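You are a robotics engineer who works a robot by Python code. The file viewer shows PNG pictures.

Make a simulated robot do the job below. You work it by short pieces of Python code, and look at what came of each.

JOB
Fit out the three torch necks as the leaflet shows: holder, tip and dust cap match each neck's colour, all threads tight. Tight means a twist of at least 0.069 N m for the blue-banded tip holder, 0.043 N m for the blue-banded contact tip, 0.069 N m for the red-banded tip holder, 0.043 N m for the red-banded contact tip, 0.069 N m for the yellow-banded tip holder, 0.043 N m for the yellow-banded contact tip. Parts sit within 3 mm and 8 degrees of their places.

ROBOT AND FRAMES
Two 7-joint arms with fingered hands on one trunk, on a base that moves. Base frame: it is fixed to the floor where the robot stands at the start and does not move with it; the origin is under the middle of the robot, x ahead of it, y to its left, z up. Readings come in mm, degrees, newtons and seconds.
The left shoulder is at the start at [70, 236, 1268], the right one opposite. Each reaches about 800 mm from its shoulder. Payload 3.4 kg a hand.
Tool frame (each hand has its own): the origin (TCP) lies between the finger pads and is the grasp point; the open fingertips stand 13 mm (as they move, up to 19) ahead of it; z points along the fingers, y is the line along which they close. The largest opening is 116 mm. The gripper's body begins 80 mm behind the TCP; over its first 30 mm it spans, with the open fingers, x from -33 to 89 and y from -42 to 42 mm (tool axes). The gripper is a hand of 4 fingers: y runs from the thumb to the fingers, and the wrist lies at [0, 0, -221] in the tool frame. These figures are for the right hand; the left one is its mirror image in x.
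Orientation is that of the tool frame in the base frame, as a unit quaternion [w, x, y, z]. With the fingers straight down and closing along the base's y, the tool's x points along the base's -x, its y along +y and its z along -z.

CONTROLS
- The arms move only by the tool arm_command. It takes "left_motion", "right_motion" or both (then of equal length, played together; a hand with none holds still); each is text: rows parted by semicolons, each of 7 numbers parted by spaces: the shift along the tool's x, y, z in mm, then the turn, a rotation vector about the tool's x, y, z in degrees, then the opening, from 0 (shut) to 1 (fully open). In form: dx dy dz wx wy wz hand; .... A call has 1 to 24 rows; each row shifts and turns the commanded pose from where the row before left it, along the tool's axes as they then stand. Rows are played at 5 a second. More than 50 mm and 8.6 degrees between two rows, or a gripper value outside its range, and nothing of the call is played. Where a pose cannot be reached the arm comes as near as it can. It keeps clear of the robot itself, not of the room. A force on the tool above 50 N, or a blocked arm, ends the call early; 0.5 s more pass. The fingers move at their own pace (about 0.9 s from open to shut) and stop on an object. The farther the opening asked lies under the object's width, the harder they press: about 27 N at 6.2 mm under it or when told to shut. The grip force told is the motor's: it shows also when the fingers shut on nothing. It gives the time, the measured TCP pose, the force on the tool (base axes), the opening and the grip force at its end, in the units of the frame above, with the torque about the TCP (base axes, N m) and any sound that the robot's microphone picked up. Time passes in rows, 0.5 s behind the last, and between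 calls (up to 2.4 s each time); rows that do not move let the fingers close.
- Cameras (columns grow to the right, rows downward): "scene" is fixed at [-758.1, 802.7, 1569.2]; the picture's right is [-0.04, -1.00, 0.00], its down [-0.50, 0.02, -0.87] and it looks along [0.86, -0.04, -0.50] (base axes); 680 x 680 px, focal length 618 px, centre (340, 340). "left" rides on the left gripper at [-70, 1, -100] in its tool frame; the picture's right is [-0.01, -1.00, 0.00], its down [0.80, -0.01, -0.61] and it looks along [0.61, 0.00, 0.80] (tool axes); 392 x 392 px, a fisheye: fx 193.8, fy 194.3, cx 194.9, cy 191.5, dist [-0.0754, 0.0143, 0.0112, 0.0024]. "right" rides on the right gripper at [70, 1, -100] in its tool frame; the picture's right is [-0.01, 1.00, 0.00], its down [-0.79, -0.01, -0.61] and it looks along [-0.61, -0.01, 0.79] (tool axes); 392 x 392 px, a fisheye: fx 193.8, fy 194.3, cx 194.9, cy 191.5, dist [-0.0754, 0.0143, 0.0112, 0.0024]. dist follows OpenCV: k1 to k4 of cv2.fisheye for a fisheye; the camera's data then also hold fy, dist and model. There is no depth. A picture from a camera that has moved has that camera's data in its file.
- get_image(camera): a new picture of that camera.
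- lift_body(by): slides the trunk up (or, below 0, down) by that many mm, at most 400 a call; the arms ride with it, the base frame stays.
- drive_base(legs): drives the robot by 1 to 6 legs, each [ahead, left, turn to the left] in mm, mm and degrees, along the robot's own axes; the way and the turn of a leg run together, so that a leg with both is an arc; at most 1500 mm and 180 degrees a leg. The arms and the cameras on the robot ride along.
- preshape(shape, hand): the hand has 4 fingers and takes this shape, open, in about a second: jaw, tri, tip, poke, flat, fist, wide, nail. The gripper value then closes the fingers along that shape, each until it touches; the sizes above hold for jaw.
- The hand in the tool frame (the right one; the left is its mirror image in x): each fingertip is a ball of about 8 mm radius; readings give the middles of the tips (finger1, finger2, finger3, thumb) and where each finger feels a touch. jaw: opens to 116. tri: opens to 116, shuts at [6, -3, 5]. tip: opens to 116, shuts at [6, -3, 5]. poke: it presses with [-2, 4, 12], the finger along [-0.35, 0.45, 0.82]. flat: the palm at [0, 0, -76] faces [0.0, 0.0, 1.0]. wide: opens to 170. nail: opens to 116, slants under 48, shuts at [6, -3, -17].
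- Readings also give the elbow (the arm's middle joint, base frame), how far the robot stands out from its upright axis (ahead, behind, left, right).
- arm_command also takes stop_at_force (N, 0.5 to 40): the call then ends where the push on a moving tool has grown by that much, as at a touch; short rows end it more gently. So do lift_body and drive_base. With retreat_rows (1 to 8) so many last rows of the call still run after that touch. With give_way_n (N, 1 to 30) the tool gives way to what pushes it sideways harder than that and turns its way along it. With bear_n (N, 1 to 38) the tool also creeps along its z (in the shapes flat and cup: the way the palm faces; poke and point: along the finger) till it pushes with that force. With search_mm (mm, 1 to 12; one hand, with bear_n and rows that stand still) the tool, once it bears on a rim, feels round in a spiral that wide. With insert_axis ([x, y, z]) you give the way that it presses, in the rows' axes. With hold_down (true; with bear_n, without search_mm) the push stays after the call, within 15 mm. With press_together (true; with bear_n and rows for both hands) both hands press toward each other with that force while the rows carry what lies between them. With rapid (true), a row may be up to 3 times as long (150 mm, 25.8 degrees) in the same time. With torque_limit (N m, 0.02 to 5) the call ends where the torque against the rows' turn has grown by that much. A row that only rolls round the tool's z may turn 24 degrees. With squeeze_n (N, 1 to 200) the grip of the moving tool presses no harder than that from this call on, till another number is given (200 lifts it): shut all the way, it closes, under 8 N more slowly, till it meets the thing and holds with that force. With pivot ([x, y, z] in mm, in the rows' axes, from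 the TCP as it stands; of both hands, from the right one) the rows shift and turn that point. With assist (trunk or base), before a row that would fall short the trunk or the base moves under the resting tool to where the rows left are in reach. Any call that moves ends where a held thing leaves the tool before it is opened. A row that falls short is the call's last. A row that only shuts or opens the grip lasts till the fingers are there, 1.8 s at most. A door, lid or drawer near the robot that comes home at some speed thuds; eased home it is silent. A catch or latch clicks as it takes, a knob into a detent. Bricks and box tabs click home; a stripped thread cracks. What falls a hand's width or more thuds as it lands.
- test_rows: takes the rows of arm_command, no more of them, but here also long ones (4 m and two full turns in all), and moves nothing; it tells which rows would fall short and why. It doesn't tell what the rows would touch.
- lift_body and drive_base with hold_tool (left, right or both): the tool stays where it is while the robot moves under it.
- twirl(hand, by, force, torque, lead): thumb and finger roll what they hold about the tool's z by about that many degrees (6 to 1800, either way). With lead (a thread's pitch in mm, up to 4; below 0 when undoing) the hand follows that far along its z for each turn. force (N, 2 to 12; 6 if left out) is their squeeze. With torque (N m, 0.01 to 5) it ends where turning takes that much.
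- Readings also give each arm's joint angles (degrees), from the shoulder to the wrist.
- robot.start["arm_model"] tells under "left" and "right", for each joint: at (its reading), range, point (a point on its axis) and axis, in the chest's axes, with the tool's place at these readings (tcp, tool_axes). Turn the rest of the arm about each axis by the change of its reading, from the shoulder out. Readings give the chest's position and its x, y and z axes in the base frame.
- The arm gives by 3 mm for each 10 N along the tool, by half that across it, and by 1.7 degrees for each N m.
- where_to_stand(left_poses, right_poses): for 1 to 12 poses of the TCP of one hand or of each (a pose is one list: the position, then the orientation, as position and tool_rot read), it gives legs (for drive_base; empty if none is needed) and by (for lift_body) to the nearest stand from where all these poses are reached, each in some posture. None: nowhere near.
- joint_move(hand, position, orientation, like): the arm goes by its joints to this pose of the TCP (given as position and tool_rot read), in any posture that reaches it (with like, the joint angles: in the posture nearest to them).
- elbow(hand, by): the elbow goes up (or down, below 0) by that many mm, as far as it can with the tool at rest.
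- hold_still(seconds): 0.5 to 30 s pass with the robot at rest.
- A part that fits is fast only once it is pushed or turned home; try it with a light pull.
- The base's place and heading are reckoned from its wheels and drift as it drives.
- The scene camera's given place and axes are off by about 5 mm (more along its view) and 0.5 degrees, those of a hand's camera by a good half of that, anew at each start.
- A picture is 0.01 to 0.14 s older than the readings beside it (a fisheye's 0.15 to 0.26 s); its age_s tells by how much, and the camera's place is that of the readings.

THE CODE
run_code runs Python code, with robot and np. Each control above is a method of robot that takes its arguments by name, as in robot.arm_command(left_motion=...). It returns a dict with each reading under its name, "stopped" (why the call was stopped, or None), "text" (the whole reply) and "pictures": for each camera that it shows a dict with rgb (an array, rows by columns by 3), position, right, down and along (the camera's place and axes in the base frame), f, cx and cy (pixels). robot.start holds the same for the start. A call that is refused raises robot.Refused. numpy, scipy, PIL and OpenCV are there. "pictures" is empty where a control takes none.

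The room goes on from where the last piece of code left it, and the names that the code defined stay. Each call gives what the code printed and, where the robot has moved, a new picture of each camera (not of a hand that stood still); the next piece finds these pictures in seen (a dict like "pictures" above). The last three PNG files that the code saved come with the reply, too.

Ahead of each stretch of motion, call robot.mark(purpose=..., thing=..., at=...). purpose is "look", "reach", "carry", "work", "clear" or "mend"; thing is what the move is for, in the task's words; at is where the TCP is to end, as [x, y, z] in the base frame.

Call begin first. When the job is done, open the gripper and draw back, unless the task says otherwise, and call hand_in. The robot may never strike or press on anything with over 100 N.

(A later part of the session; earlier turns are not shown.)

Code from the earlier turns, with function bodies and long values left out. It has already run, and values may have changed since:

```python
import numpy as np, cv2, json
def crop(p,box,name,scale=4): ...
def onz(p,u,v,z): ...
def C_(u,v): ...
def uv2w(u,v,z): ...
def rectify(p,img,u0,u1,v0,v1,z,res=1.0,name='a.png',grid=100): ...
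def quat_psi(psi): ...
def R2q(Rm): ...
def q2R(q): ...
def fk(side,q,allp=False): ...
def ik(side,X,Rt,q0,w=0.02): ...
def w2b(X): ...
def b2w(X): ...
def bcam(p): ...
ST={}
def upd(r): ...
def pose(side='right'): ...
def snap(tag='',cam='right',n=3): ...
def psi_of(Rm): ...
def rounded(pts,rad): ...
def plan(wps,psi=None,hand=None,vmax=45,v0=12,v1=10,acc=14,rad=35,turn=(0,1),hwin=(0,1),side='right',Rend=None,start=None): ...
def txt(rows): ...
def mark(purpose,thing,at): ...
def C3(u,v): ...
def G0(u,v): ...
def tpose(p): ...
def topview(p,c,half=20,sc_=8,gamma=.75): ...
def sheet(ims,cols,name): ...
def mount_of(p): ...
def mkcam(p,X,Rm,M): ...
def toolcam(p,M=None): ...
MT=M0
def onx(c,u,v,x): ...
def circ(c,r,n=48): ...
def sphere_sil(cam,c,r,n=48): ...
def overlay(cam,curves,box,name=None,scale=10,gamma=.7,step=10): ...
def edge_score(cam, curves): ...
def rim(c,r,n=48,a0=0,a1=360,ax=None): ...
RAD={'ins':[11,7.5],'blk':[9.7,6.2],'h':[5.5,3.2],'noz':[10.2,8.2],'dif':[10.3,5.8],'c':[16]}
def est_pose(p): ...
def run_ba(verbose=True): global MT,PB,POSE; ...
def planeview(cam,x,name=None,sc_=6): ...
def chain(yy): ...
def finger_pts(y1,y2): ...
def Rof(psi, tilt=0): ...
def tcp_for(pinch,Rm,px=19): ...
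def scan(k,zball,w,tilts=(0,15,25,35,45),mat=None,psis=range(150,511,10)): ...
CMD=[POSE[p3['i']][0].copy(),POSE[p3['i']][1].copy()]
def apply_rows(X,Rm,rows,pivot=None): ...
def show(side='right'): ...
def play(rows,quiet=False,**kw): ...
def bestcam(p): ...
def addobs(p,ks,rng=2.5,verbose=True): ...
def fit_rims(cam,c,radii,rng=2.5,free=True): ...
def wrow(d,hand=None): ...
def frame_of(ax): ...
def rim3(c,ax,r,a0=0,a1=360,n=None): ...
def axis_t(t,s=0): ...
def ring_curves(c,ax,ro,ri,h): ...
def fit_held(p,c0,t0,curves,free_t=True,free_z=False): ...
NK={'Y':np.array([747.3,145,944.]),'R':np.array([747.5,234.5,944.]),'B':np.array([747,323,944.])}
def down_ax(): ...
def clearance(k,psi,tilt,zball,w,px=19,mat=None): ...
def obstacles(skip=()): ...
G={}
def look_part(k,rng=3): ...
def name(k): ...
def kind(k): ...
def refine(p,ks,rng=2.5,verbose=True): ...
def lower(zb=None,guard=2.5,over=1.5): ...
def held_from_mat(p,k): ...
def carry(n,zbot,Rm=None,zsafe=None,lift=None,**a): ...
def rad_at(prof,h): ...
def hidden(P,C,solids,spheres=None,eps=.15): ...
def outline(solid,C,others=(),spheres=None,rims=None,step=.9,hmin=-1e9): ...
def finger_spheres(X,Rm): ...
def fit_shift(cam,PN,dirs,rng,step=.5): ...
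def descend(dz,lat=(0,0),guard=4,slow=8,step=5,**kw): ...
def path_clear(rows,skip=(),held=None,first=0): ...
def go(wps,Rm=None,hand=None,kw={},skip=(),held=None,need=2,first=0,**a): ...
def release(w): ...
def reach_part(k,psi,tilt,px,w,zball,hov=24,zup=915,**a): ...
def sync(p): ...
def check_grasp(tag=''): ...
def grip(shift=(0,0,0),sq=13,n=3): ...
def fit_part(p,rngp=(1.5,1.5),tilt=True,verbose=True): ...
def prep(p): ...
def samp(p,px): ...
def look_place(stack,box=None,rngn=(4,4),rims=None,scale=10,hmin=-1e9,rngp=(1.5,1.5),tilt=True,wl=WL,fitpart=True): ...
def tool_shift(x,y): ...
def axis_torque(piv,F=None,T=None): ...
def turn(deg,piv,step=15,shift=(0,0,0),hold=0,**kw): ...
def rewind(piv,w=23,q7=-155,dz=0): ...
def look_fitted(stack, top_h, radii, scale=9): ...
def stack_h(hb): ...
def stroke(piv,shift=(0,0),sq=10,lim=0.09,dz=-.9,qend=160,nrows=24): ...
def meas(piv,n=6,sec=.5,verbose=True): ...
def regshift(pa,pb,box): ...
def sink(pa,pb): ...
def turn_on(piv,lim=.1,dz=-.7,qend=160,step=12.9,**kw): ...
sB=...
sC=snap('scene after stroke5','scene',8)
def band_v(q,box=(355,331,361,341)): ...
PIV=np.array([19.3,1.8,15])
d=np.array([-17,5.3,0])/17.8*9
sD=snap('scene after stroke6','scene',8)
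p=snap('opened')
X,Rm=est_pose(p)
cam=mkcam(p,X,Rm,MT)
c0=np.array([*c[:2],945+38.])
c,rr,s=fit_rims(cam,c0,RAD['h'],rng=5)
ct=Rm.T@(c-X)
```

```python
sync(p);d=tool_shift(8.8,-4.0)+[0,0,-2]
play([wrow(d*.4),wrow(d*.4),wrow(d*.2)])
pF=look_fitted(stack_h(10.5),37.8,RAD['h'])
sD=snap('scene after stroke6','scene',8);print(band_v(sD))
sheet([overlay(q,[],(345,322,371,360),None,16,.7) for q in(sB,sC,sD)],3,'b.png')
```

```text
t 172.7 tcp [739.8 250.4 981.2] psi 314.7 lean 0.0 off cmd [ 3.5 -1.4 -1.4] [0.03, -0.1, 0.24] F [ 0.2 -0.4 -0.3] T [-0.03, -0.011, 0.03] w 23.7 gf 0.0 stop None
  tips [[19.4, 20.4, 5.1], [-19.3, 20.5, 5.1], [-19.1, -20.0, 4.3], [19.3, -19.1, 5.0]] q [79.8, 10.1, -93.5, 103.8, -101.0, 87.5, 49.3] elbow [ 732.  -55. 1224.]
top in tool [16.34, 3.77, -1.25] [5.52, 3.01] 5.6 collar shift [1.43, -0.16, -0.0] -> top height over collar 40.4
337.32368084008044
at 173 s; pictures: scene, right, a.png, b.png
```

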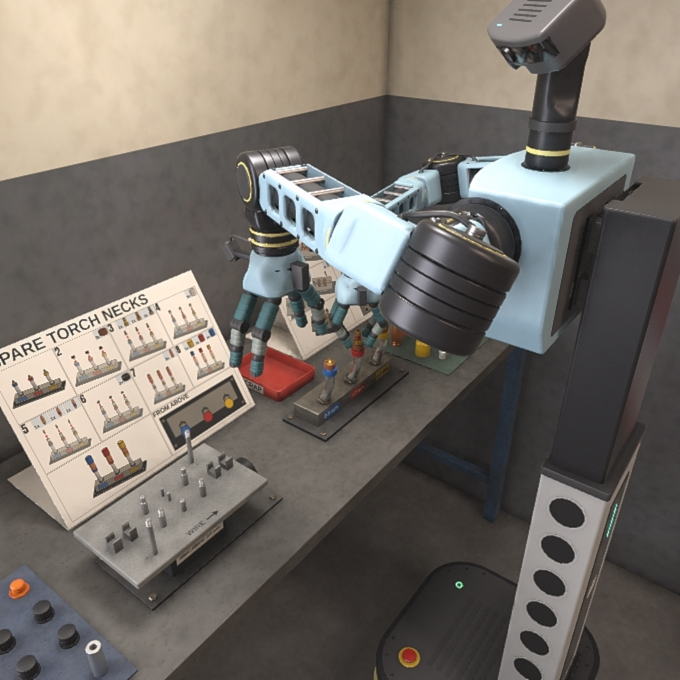

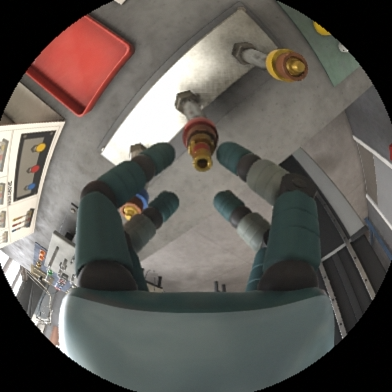

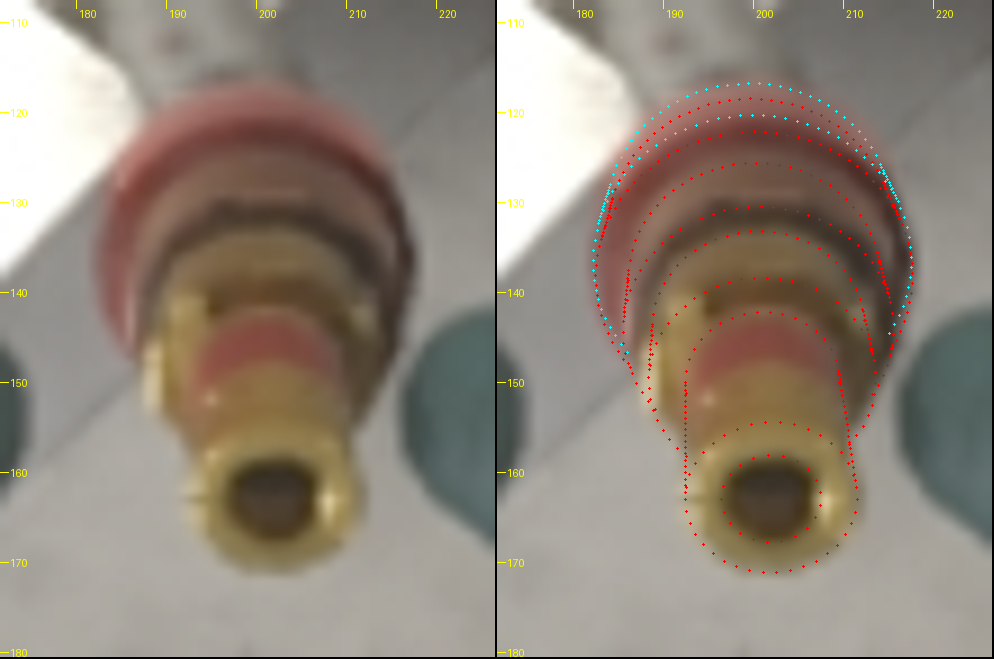

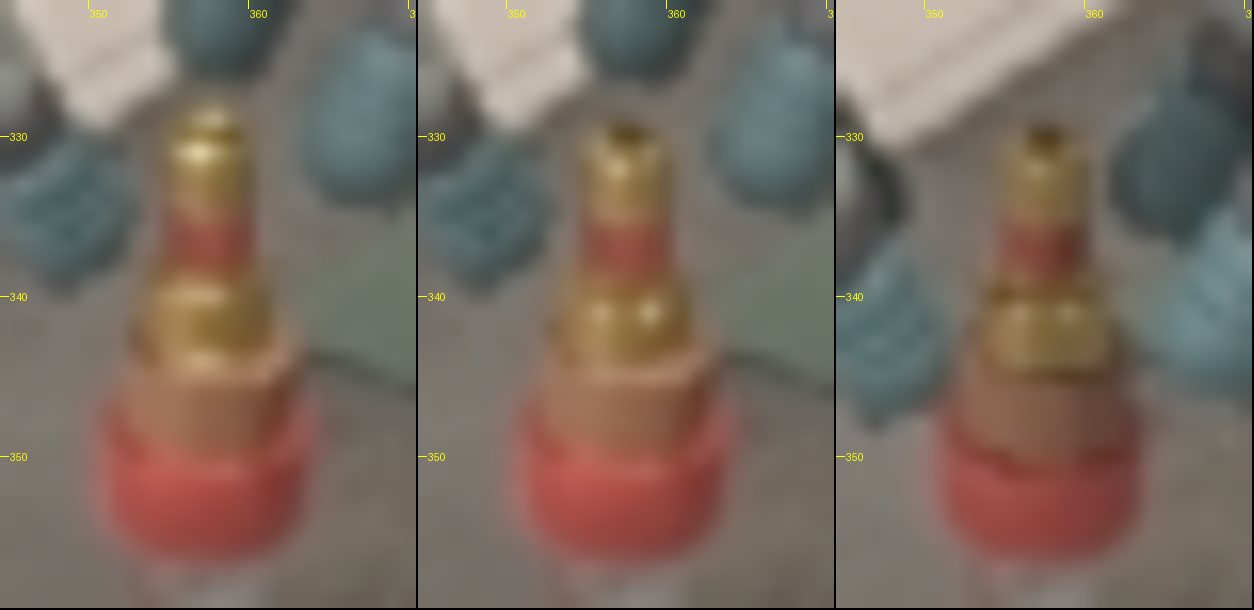

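```python
mark('work',name('hR'),CMD[0]);sync(pF)
play([wrow(tool_shift(-2.5,1.5))]+[wrow([0,0,0],0)]*5,squeeze_n=30)
G['top']=np.array([19,2,-1.3]);G['dn']=np.array([0,0,1.]);p=snap('regrip');fit_part(p,(3,2),tilt=False)
crop(p,(160,105,240,185),'a.png',9)
```

```text
t 174.7 tcp [737.4 249.2 980.4] psi 314.7 lean 0.0 off cmd [ 1.  -2.9 -1.5] [-0.05, -0.01, 0.24] F [-0.2 -0.4 -0.4] T [-0.009, 0.058, 0.05] w 3.4 gf 27.1 stop None
  tips [[19.3, 12.1, 4.1], [-18.3, 2.9, 3.5], [-18.4, -6.2, 4.1], [19.9, -7.2, 3.2]] q [79.7, 10.1, -93.6, 104.2, -101.1, 87.5, 49.8] elbow [ 732.  -53. 1222.]
  > right_mean force: [0.01, 0.03, 0.08]
  > right_touch: [[18.8, 8.0, 4.5], -, -, [18.5, -2.9, 2.8]]
in hand: top [17.29, 2.23, -1.3] bot [17.29, 2.23, 26.0] tilt in tool [0. 0.] tilt in world [-0.2 -0.3] 4.8
at 175 s; pictures: scene, right, a.png
```

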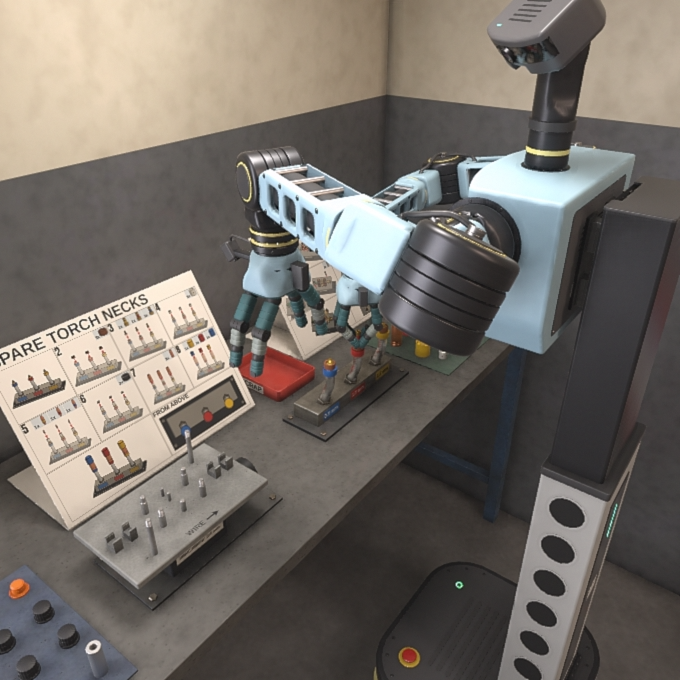

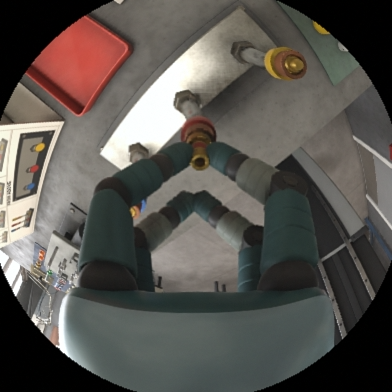

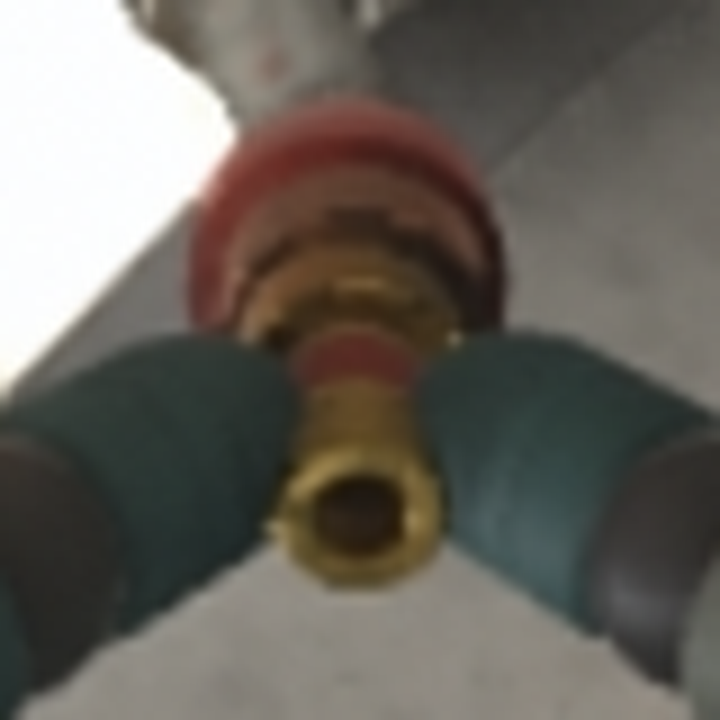

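```python
PIV=np.array([18.4,2.3,15])
r=turn(25,PIV,step=4.2,torque_limit=0.09)
print(r['text'].split('\n')[-1])
meas(PIV,3)
p=snap('after tighten');crop(p,(160,105,240,185),'a.png',9)
```

```text
(cmd was [743.7 255.4 981.8] )
t 176.7 tcp [745.8 250.5 979.1] psi 291.0 lean -0.1 off cmd [0. 0. 0.] [0.0, 0.0, 0.0] F [ 1.1 -4.3 -1. ] T [0.031, 0.025, 0.02] w 3.3 gf 26.7 stop stopped in row 6 (right hand): the torque grew by the amount asked; the commanded pose is now the measured one
  tips [[19.6, 10.9, 4.5], [-18.3, 2.9, 3.5], [-18.4, -6.2, 4.1], [19.3, -7.5, 3.8]] q [78.4, 9.8, -92.2, 102.3, -101.7, 88.6, 71.6] elbow [ 727.  -55. 1215.]
  > right_touch: [[16.8, 6.9, 3.8], -, -, [17.3, -3.4, 2.2]]
  > stopped in row 6 (right hand): the torque grew by the amount asked; the commanded pose is now the measured one
  axis at [750.1 232.4 964.2] part bottom z 953.2 torque about axis 0.019 F tool [4.4 0.5 1. ]
stopped in row 6 (right hand): the torque grew by the amount asked; the commanded pose is now the measured one
axis torque [0.033, 0.007, 0.035] mean 0.025 Ftool [5.69, 1.38, -0.25] gf 27.1
at 178 s; pictures: scene, right, a.png
```

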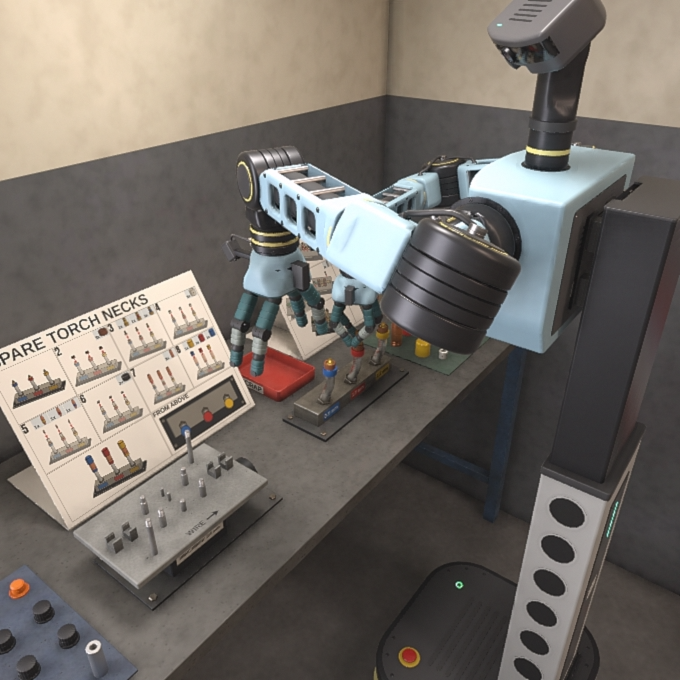

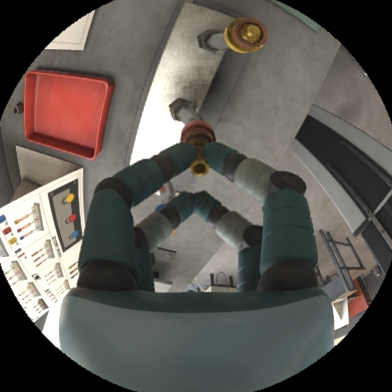

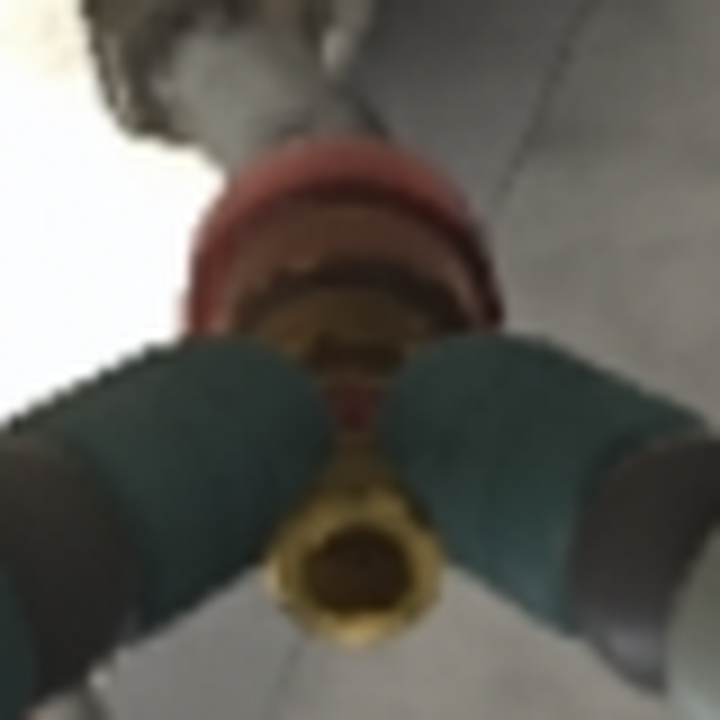

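```python
play([wrow([0,0,0],20/116)],quiet=True)
pG=look_fitted(stack_h(11),38.3,RAD['h']);sync(pG)
def center_grip(ct,sq,n=4,tgt=(19.3,2.0),gain=.85,dz=0):
    s=tool_shift((ct[0]-tgt[0])*gain,(ct[1]-tgt[1])*gain)+[0,0,dz]
    play(([wrow(s)] if np.linalg.norm(s)>.5 else [])+[wrow([0,0,0],0)]*n,squeeze_n=sq,quiet=True)
    t=ST.get('right_touch');print('gripped: gf',ST['right_gripper_force'],'touch',t,'F tool',pose()[1].T@w2b(ST['right_mean force']))
    p=snap('regrip');cam=mkcam(p,np.zeros(3),np.diag([1,-1,-1.]),MT);k=kind(G['k'])
    c,rr,s_=fit_rims(cam,[tgt[0],-tgt[1],-(ct[2]+dz)],RAD[k][-1:],rng=3.5);c=c*[1,-1,-1];print('axis in tool',c,rr,'%.1f'%s_)
    crop(p,(160,105,240,185),'b.png',7);return c
c=center_grip(G['ct'],30)
```

```text
top in tool [13.41, 2.59, -3.46] [4.81, 3.67] 4.8 collar shift [1.39, -1.02, -0.0] -> top height over collar 40.6
gripped: gf 26.6 touch None F tool [-5.8 -0.9 -0.1]
axis in tool [13.9  2.4 -3.5] [2.6] 3.7
at 183 s; pictures: scene, right, a.png, b.png
```

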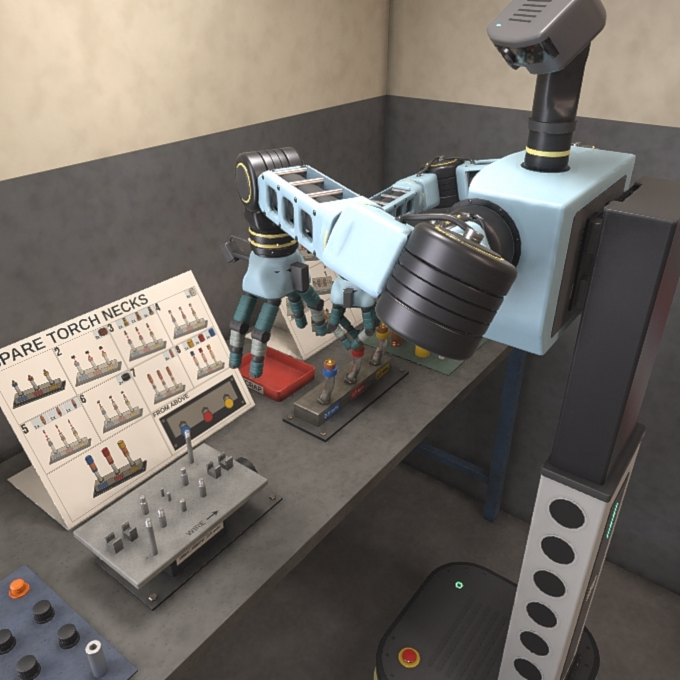

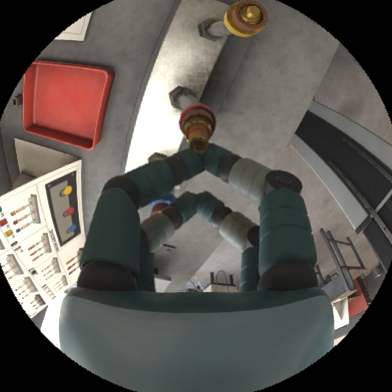

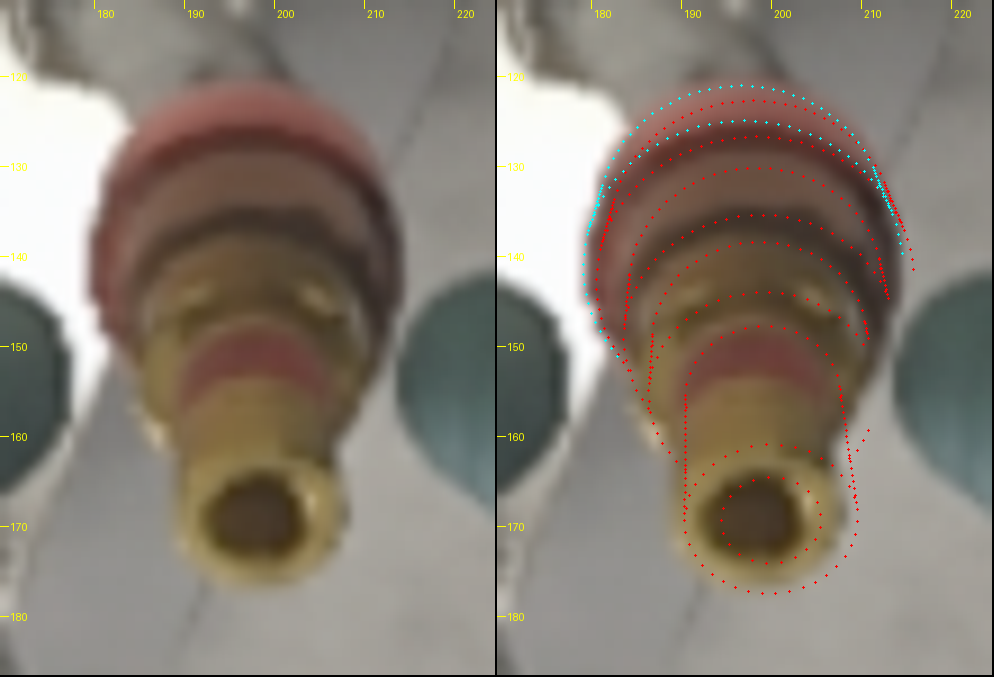

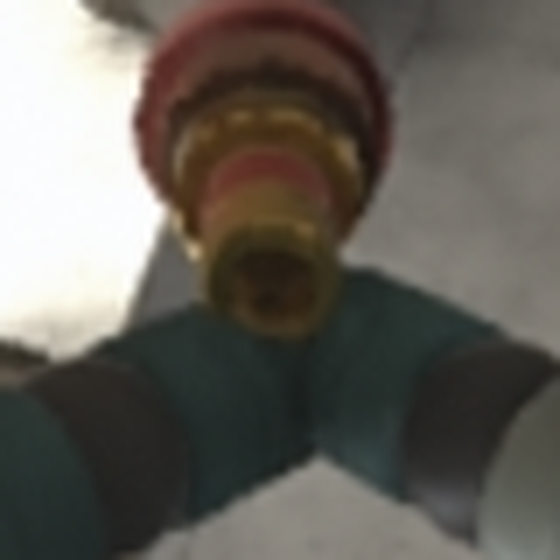

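```python
mark('mend',name('hR'),CMD[0])
play([wrow([0,0,0],22/116)],quiet=True)
q0=snap('settle0',n=1);print(ST['t'],ST['chest position'],ST['chest axes'][2],pose()[0])
for i in range(6):
    upd(robot.hold_still(seconds=.5));q=snap('settle',n=1)
    print(ST['t'],regshift(q0,q,(180,105,216,135)),ST['chest position'],ST['chest axes'][2],pose()[0],q['age_s'])
pG=look_fitted(stack_h(11),38.3,RAD['h'])
```

```text
185.2 [93.0, 435.3, 1272.8] [-0.0003, 0.0022, 1.0] [738.4 263.6 980.3]
185.7 ([-0.69, -0.02], np.float64(29.2)) [93.2, 435.4, 1272.8] [-0.0002, 0.0022, 1.0] [738.4 263.5 980.2] 0.201
186.2 ([-0.67, -0.56], np.float64(18.5)) [93.2, 435.3, 1272.8] [-0.0002, 0.0022, 1.0] [738.4 263.5 980.2] 0.179
186.8 ([-0.64, -0.56], np.float64(19.7)) [93.2, 435.3, 1272.8] [-0.0002, 0.0022, 1.0] [738.4 263.6 980.3] 0.191
187.3 ([-0.66, -0.59], np.float64(14.9)) [93.2, 435.3, 1272.8] [-0.0002, 0.0022, 1.0] [738.4 263.6 980.3] 0.203
187.8 ([-0.68, -0.57], np.float64(16.1)) [93.2, 435.3, 1272.8] [-0.0002, 0.0022, 1.0] [738.4 263.6 980.3] 0.181
188.3 ([-0.63, -0.62], np.float64(15.2)) [93.2, 435.3, 1272.8] [-0.0002, 0.0022, 1.0] [738.4 263.6 980.3] 0.193
top in tool [22.56, 5.3, -3.19] [5.57, 3.59] 2.9 collar shift [-0.54, -1.23, 0.0] -> top height over collar 37.2
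at 188 s; pictures: scene, right, a.png
```

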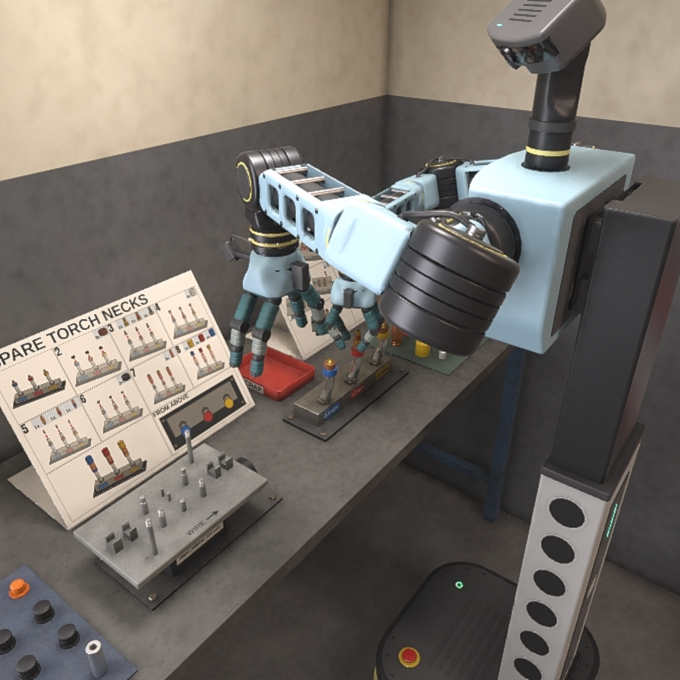

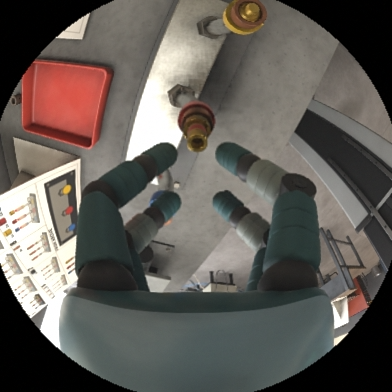

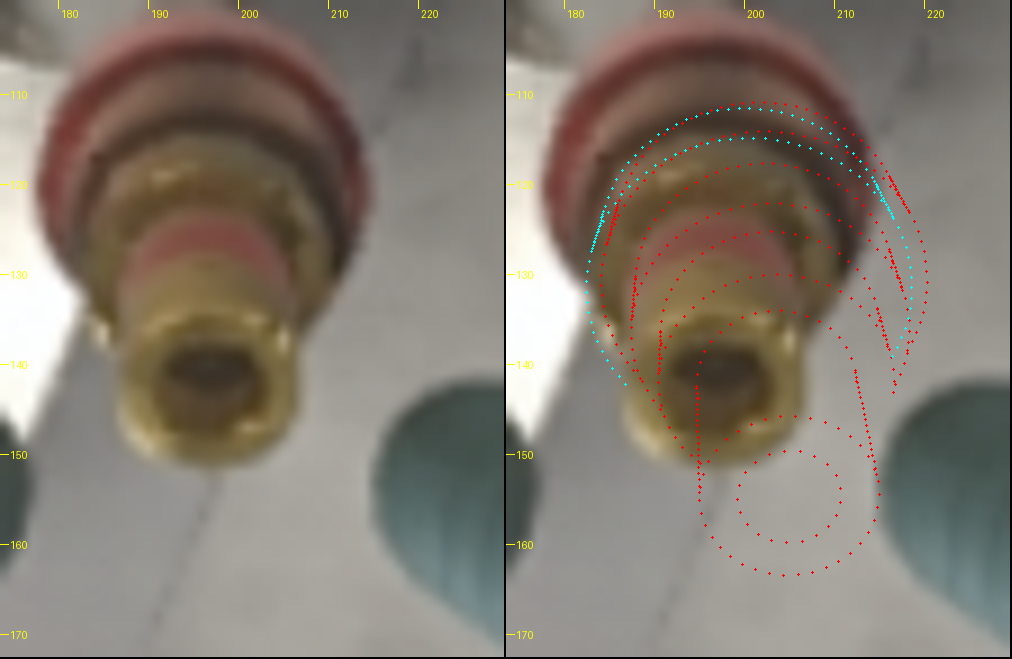

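```python
show();print(CMD[0])
def find_top(k,ztop,guess=None,rng=3.5,tag='find',box=(160,100,240,185)):
    p=snap(tag);X,Rm=est_pose(p);cam=mkcam(p,X,Rm,MT)
    c0=np.array([*NK[G['n']][:2],ztop]) if guess is None else onz(cam,*guess,ztop)
    c,rr,s=fit_rims(cam,c0,RAD[k],rng=rng,free=False);ct=Rm.T@(c-X);print('top',c,'in tool',ct.round(2).tolist(),'%.1f'%s)
    overlay(cam,[circ(c,r_) for r_ in RAD[k]],box,'a.png',7);G['ct']=ct;G['p']=p;return ct
ct=find_top('h',983.3,(197,142.5))
sync(G['p']);CMD[0]=pose()[0]
d=tool_shift(ct[0]-19.3,ct[1]-2)
play([wrow(d*.4),wrow(d*.4),wrow(d*.2),wrow([0,0,0])])
ct=find_top('h',983.3,(198,159),rng=5)
```

```text
t 188.3 tcp [738.4 263.6 980.3] psi 291.1 lean 0.4 off cmd [-5.3  8.3  0.7] [0.63, -0.16, 0.11] F [-0.3 -0.1 -0.5] T [-0.015, -0.013, -0.03] w 22.4 gf 0.2 stop None
  tips [[18.3, 19.0, 3.7], [-18.5, 19.1, 3.9], [-18.6, -18.3, 4.9], [18.7, -19.0, 4.0]] q [78.1, 7.8, -92.1, 101.5, -101.9, 88.2, 72.7] elbow [ 729.  -42. 1214.]
  > right_mean force: [0.1, 0.38, -0.23]
[743.7 255.3 979.6]
top [748.1 236.3 983.3] in tool [29.91, 0.99, -3.28] 4.8
t 189.2 tcp [746.7 247.1 979.1] psi 291.1 lean 0.2 off cmd [ 3.5 -6.9 -1.2] [0.37, -0.18, 0.11] F [ 0.1 -0.4 -0.2] T [0.011, -0.03, -0.03] w 22.4 gf 0.0 stop None
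  tips [[18.3, 19.0, 3.7], [-18.5, 19.1, 3.9], [-18.6, -18.3, 4.9], [18.7, -19.0, 4.0]] q [78.5, 11.0, -92.2, 103.1, -101.9, 88.3, 71.2] elbow [ 733.  -58. 1214.]
top [749.3 233.4 983.3] in tool [13.67, 2.71, -3.28] 4.7
at 189 s; pictures: scene, right, a.png
```

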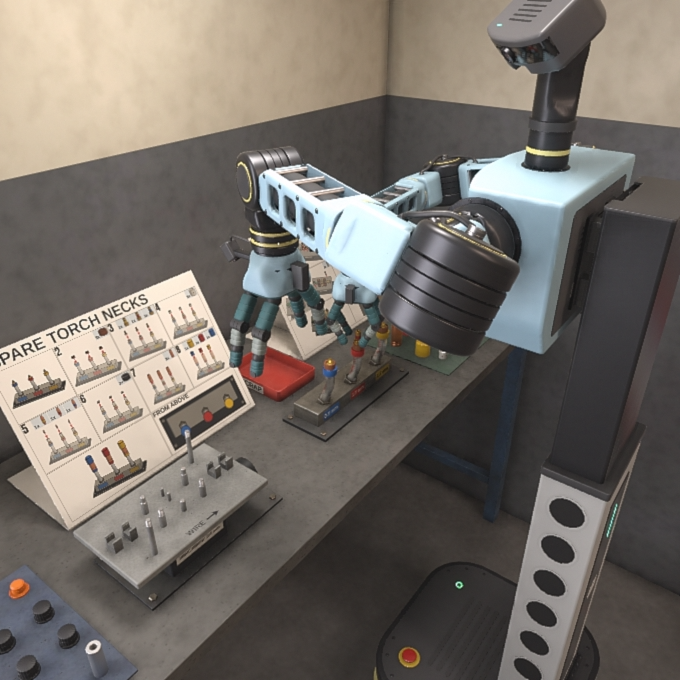

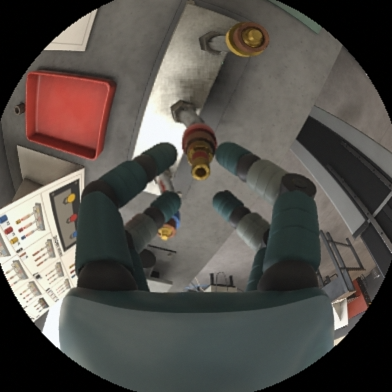

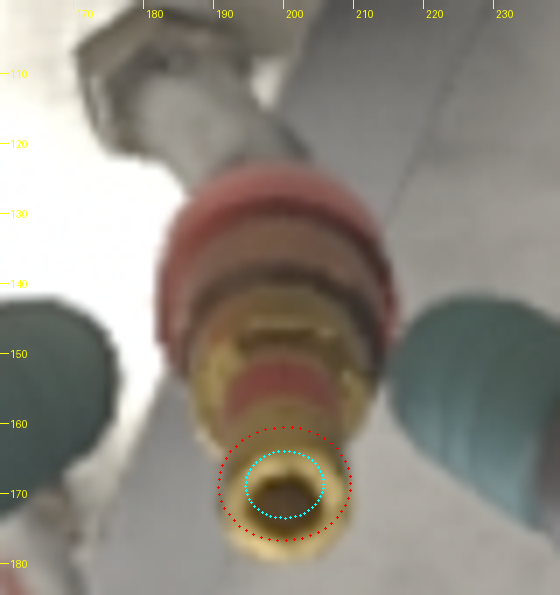

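```python
CMD[0]=np.array([743.7,255.3,979.6])+d
ct=find_top('h',983.3,(200,171.5))
e=est_pose(G['p'])[0]-CMD[0];print('e',e,CMD[1].T@e)
d=tool_shift(ct[0]-19.3,ct[1]-2)+e*[.7,.7,0]
play([wrow(d*.4),wrow(d*.4),wrow(d*.2),wrow([0,0,0])])
ct=find_top('h',983.3,(198,160),rng=5)
```

```text
top [748.3 235.4 983.3] in tool [11.45, 2.86, -3.28] 6.4
e [-1.6  1.3  0.4] [-1.8  1.  -0.4]
t 190.2 tcp [743.  254.  980.8] psi 291.1 lean 0.1 off cmd [-0.7  0.3  1.2] [0.21, -0.14, 0.11] F [ 0.5 -0.2 -0.4] T [0.019, -0.023, 0.0] w 22.4 gf 0.0 stop None
  tips [[18.3, 19.0, 3.7], [-18.5, 19.1, 3.9], [-18.6, -18.3, 4.9], [18.7, -19.0, 4.0]] q [78.4, 9.3, -92.2, 102.3, -101.9, 88.5, 72.0] elbow [ 729.  -52. 1217.]
top [747.9 237.3 983.3] in tool [17.72, 2.02, -2.38] 5.2
at 190 s; pictures: scene, right, a.png
```

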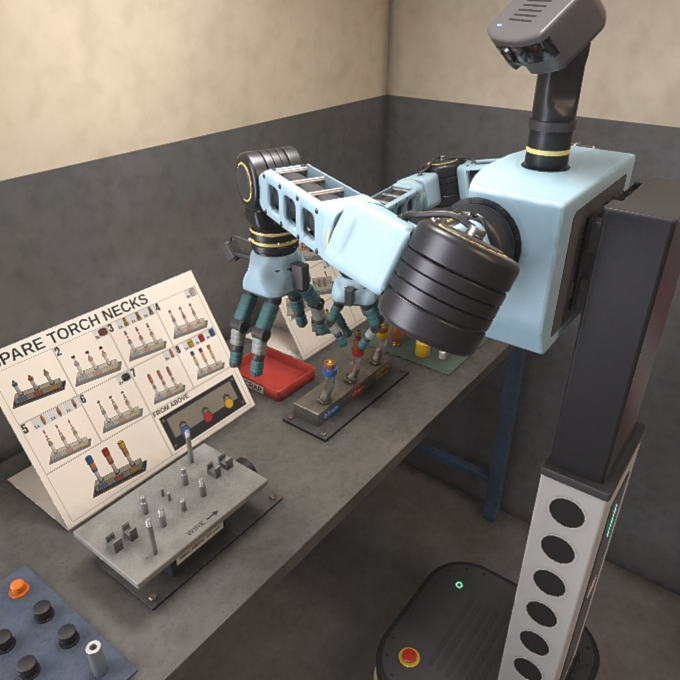

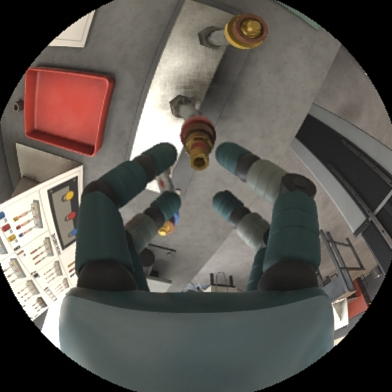

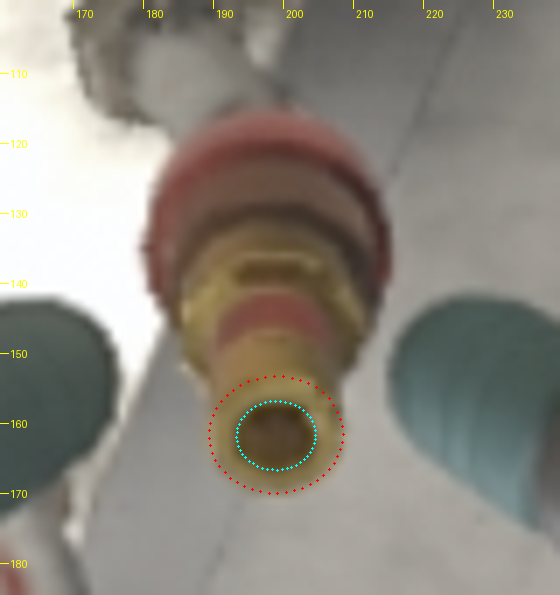

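```python
mark('work',name('hR'),CMD[0])
play([wrow(tool_shift(-1.1,0)),wrow([0,0,0])],quiet=True)
ct=find_top('h',983.3,(198,159),rng=3)
if abs(ct[0]-19)<1.3:
    play([wrow([0,0,0],0)]*4,squeeze_n=30)
    PIV=np.array([ct[0]*.5+9.6,2.1,15])
    r=turn(12,PIV,step=3,torque_limit=0.085)
    p=snap('after tighten');crop(p,(160,105,240,185),'b.png',7)
```

```text
top [747.2 237.3 983.3] in tool [20.57, 2.14, -2.73] 5.8
at 191 s; pictures: scene, a.png
```

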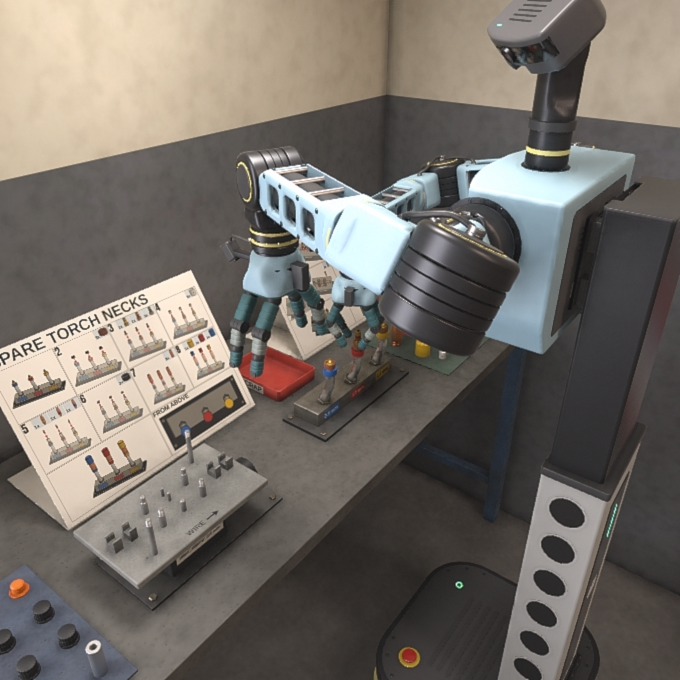

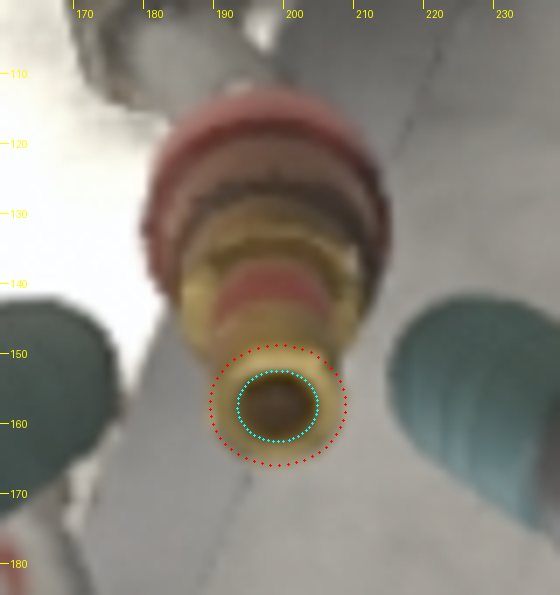

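```python
play([wrow(tool_shift(.8,0)),wrow([0,0,0]),wrow([0,0,0])]+[wrow([0,0,0],0)]*4,squeeze_n=30)
ct=find_top('h',983.3,(198,158),rng=3)
PIV=np.array([ct[0]*.5+9.6,2.1,15])
r=turn(12,PIV,step=3,torque_limit=0.085)
p=snap('after tighten');crop(p,(160,105,240,185),'b.png',7)
```

```text
t 193.4 tcp [741.7 257.1 978.8] psi 291.1 lean 0.3 off cmd [-1.9  3.1 -0.8] [0.47, -0.12, 0.11] F [-1.1  3.4 -0.3] T [0.04, 0.046, 0.0] w 4.8 gf 27.6 stop None
  tips [[19.3, 11.5, 3.8], [-19.4, 6.5, 4.0], [-18.8, -3.0, 3.6], [18.8, -8.2, 3.6]] q [78.2, 9.2, -92.3, 102.4, -102.0, 88.2, 72.1] elbow [ 727.  -54. 1215.]
  > right_mean force: [-0.59, 0.35, 0.03]
  > right_touch: [[19.8, 5.4, 3.8], -, -, [19.4, -4.1, 3.1]]
top [748.6 236.3 983.3] in tool [22.35, 1.22, -4.42] 4.8
t 194.7 tcp [746.6 258.9 979.2] psi 279.0 lean 0.1 off cmd [-1.3  4.2 -0.4] [0.31, 0.02, 0.04] F [-2.5  6.2  0.3] T [0.096, 0.04, 0.04] w 4.5 gf 27.6 stop None
  tips [[19.3, 10.1, 5.0], [-19.4, 6.5, 4.0], [-18.8, -3.0, 3.6], [17.0, -8.7, 2.5]] q [77.6, 8.9, -91.6, 101.1, -102.3, 88.8, 83.1] elbow [ 730.  -48. 1214.]
  > right_touch: [[19.8, 6.4, 3.8], -, -, [20.7, -4.3, 3.5]]
  axis at [747.6 238.1 964.2] part bottom z 953.2 torque about axis 0.086 F tool [-6.5  1.5 -0.3]
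at 195 s; pictures: scene, right, a.png, b.png
```

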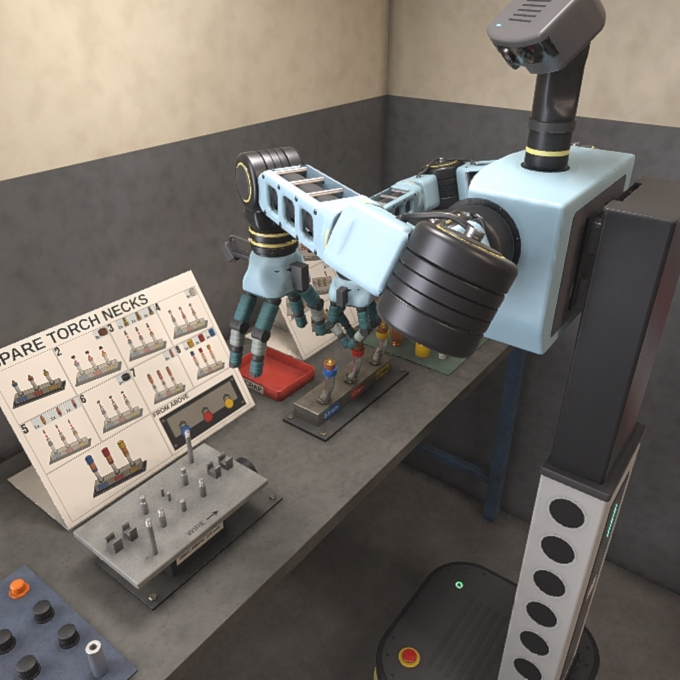

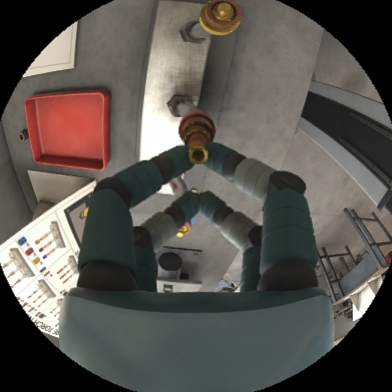

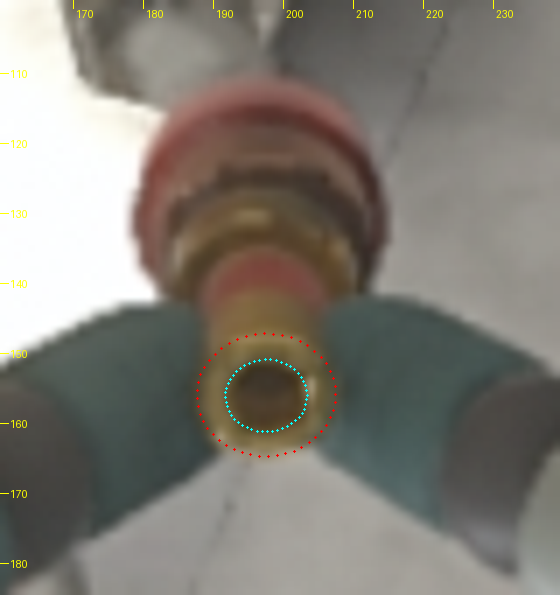

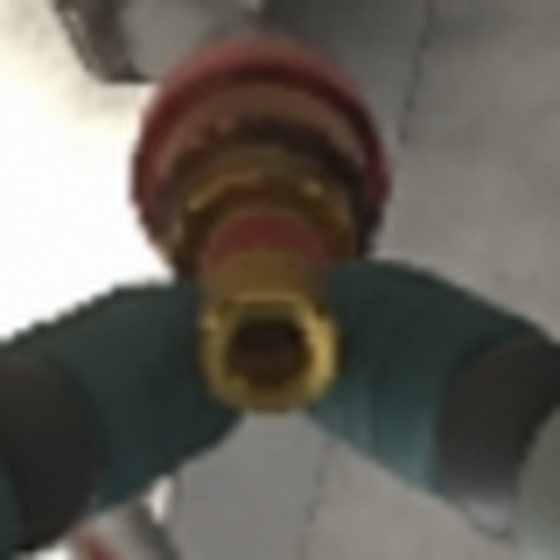

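```python
play([wrow([0,0,0],26/116)],quiet=True)
play([wrow([0,0,-3]),wrow([0,0,-4]),wrow([0,0,-3.3]),wrow([0,0,0]),wrow([0,0,0])],stop_at_force=3)
ct=find_top('h',983.3,(198,166),rng=5,box=(160,110,240,195))
```

```text
t 197.9 tcp [744.7 255.6 971.1] psi 278.9 lean 0.1 off cmd [-3.2  0.9  1.8] [0.26, 0.12, -0.07] F [-0.6  0.4  0.2] T [0.01, -0.044, -0.04] w 26.8 gf 0.0 stop None
  tips [[18.8, 20.9, 5.2], [-18.5, 21.1, 3.4], [-19.4, -21.4, 5.7], [17.6, -20.1, 3.5]] q [76.8, 8.9, -92.4, 100.6, -103.2, 88.1, 82.9] elbow [ 730.  -50. 1208.]
  > right_mean force: [-0.01, -0.59, -0.2]
top [747.4 237.3 983.3] in tool [19.32, 1.44, -12.11] 5.8
at 198 s; pictures: scene, right, a.png
```

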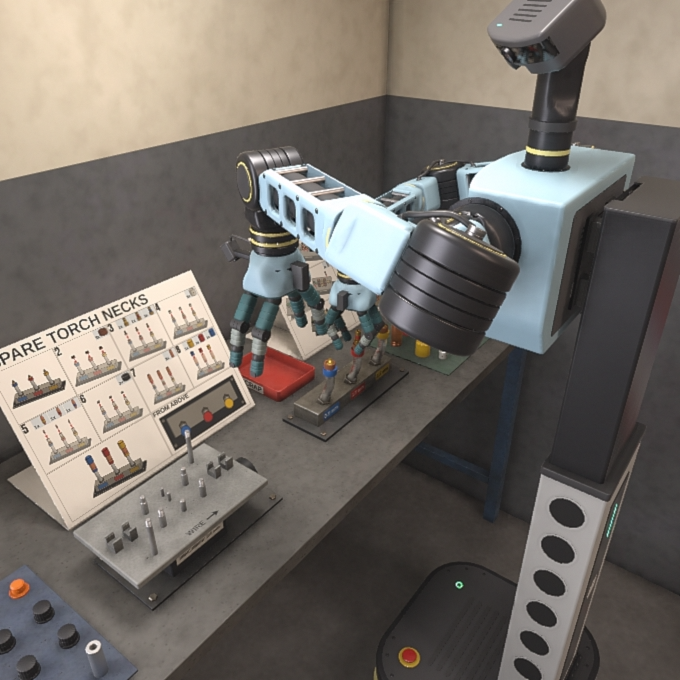

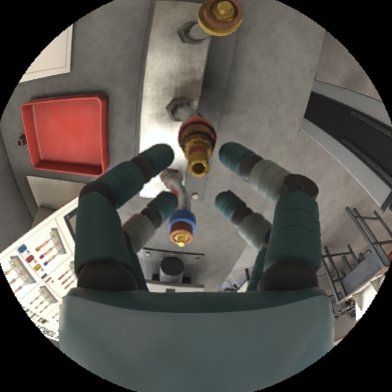

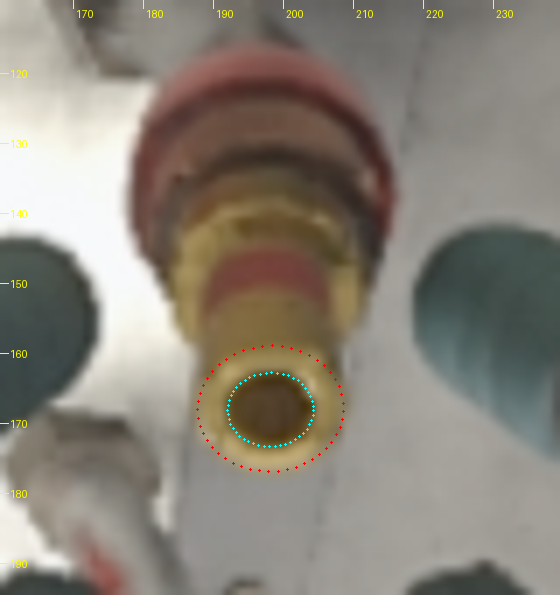

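```python
play([wrow([0,0,-2]),wrow([0,0,-1.5]),wrow([0,0,0]),wrow([0,0,0])],stop_at_force=3)
ct=find_top('h',983.3,(198,171),rng=4,box=(160,110,240,195))
if abs(ct[0]-19.2)<2:
    play([wrow([0,0,0],0)]*4,squeeze_n=30)
    PIV=np.array([ct[0]*.5+9.6,2.0,10])
    r=turn(18,PIV,step=3,torque_limit=0.11)
    p=snap('after tighten');crop(p,(160,110,240,195),'b.png',7)
```

```text
t 198.9 tcp [747.9 256.  966.8] psi 279.0 lean 0.1 off cmd [-0.   1.3  1. ] [0.31, 0.02, 0.04] F [-0.4  0.2  0. ] T [-0.009, -0.02, 0.0] w 26.8 gf 0.1 stop None
  tips [[18.8, 20.9, 5.2], [-18.5, 21.1, 3.4], [-19.4, -21.4, 5.7], [17.6, -20.1, 3.5]] q [76.5, 8.8, -92.8, 100.2, -103.6, 87.7, 82.6] elbow [ 729.  -50. 1209.]
  > right_mean force: [0.0, -0.03, -0.44]
top [749.1 237.2 983.3] in tool [19.67, 2.17, -16.77] 5.9
t 201.0 tcp [747.8 258.2 966.1] psi 278.9 lean 0.1 off cmd [-0.1  3.6  0.3] [0.31, 0.02, -0.07] F [0.8 3.5 0.2] T [0.069, 0.057, -0.04] w 7.0 gf 26.6 stop None
  tips [[18.8, 14.9, 3.6], [-18.7, 4.7, 5.6], [-19.5, -5.3, 5.5], [17.9, -11.5, 3.3]] q [76.5, 8.8, -92.8, 100.2, -103.6, 87.6, 82.6] elbow [ 729.  -50. 1209.]
  > right_mean force: [-0.22, -0.11, -0.03]
  > right_touch: [[19.7, 10.5, 4.0], -, -, [19.0, -5.5, 2.9]]
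  (cmd was [754.  254.1 965.7] )
t 202.7 tcp [751.5 258.3 966. ] psi 267.0 lean 0.3 off cmd [0. 0. 0.] [0.0, 0.0, 0.0] F [0.6 4.6 0.7] T [0.055, 0.059, 0.11] w 7.5 gf 27.1 stop stopped in row 5 (right hand): the torque grew by the amount asked; the commanded pose is now the measured one
  tips [[18.8, 14.2, 4.4], [-18.7, 4.7, 5.6], [-18.6, -4.2, 5.0], [17.9, -11.5, 3.3]] q [75.7, 8.9, -92.0, 99.8, -104.5, 87.9, 94.0] elbow [ 729.  -50. 1203.]
  > right_touch: [[18.7, 10.5, 4.1], -, -, [19.0, -5.8, 3.1]]
  > stopped in row 5 (right hand): the torque grew by the amount asked; the commanded pose is now the measured one
  axis at [748.5 239.1 955.9] part bottom z 939.9 torque about axis 0.113 F tool [-4.7 -0.3 -0.7]
at 203 s; pictures: scene, right, a.png, b.png
```

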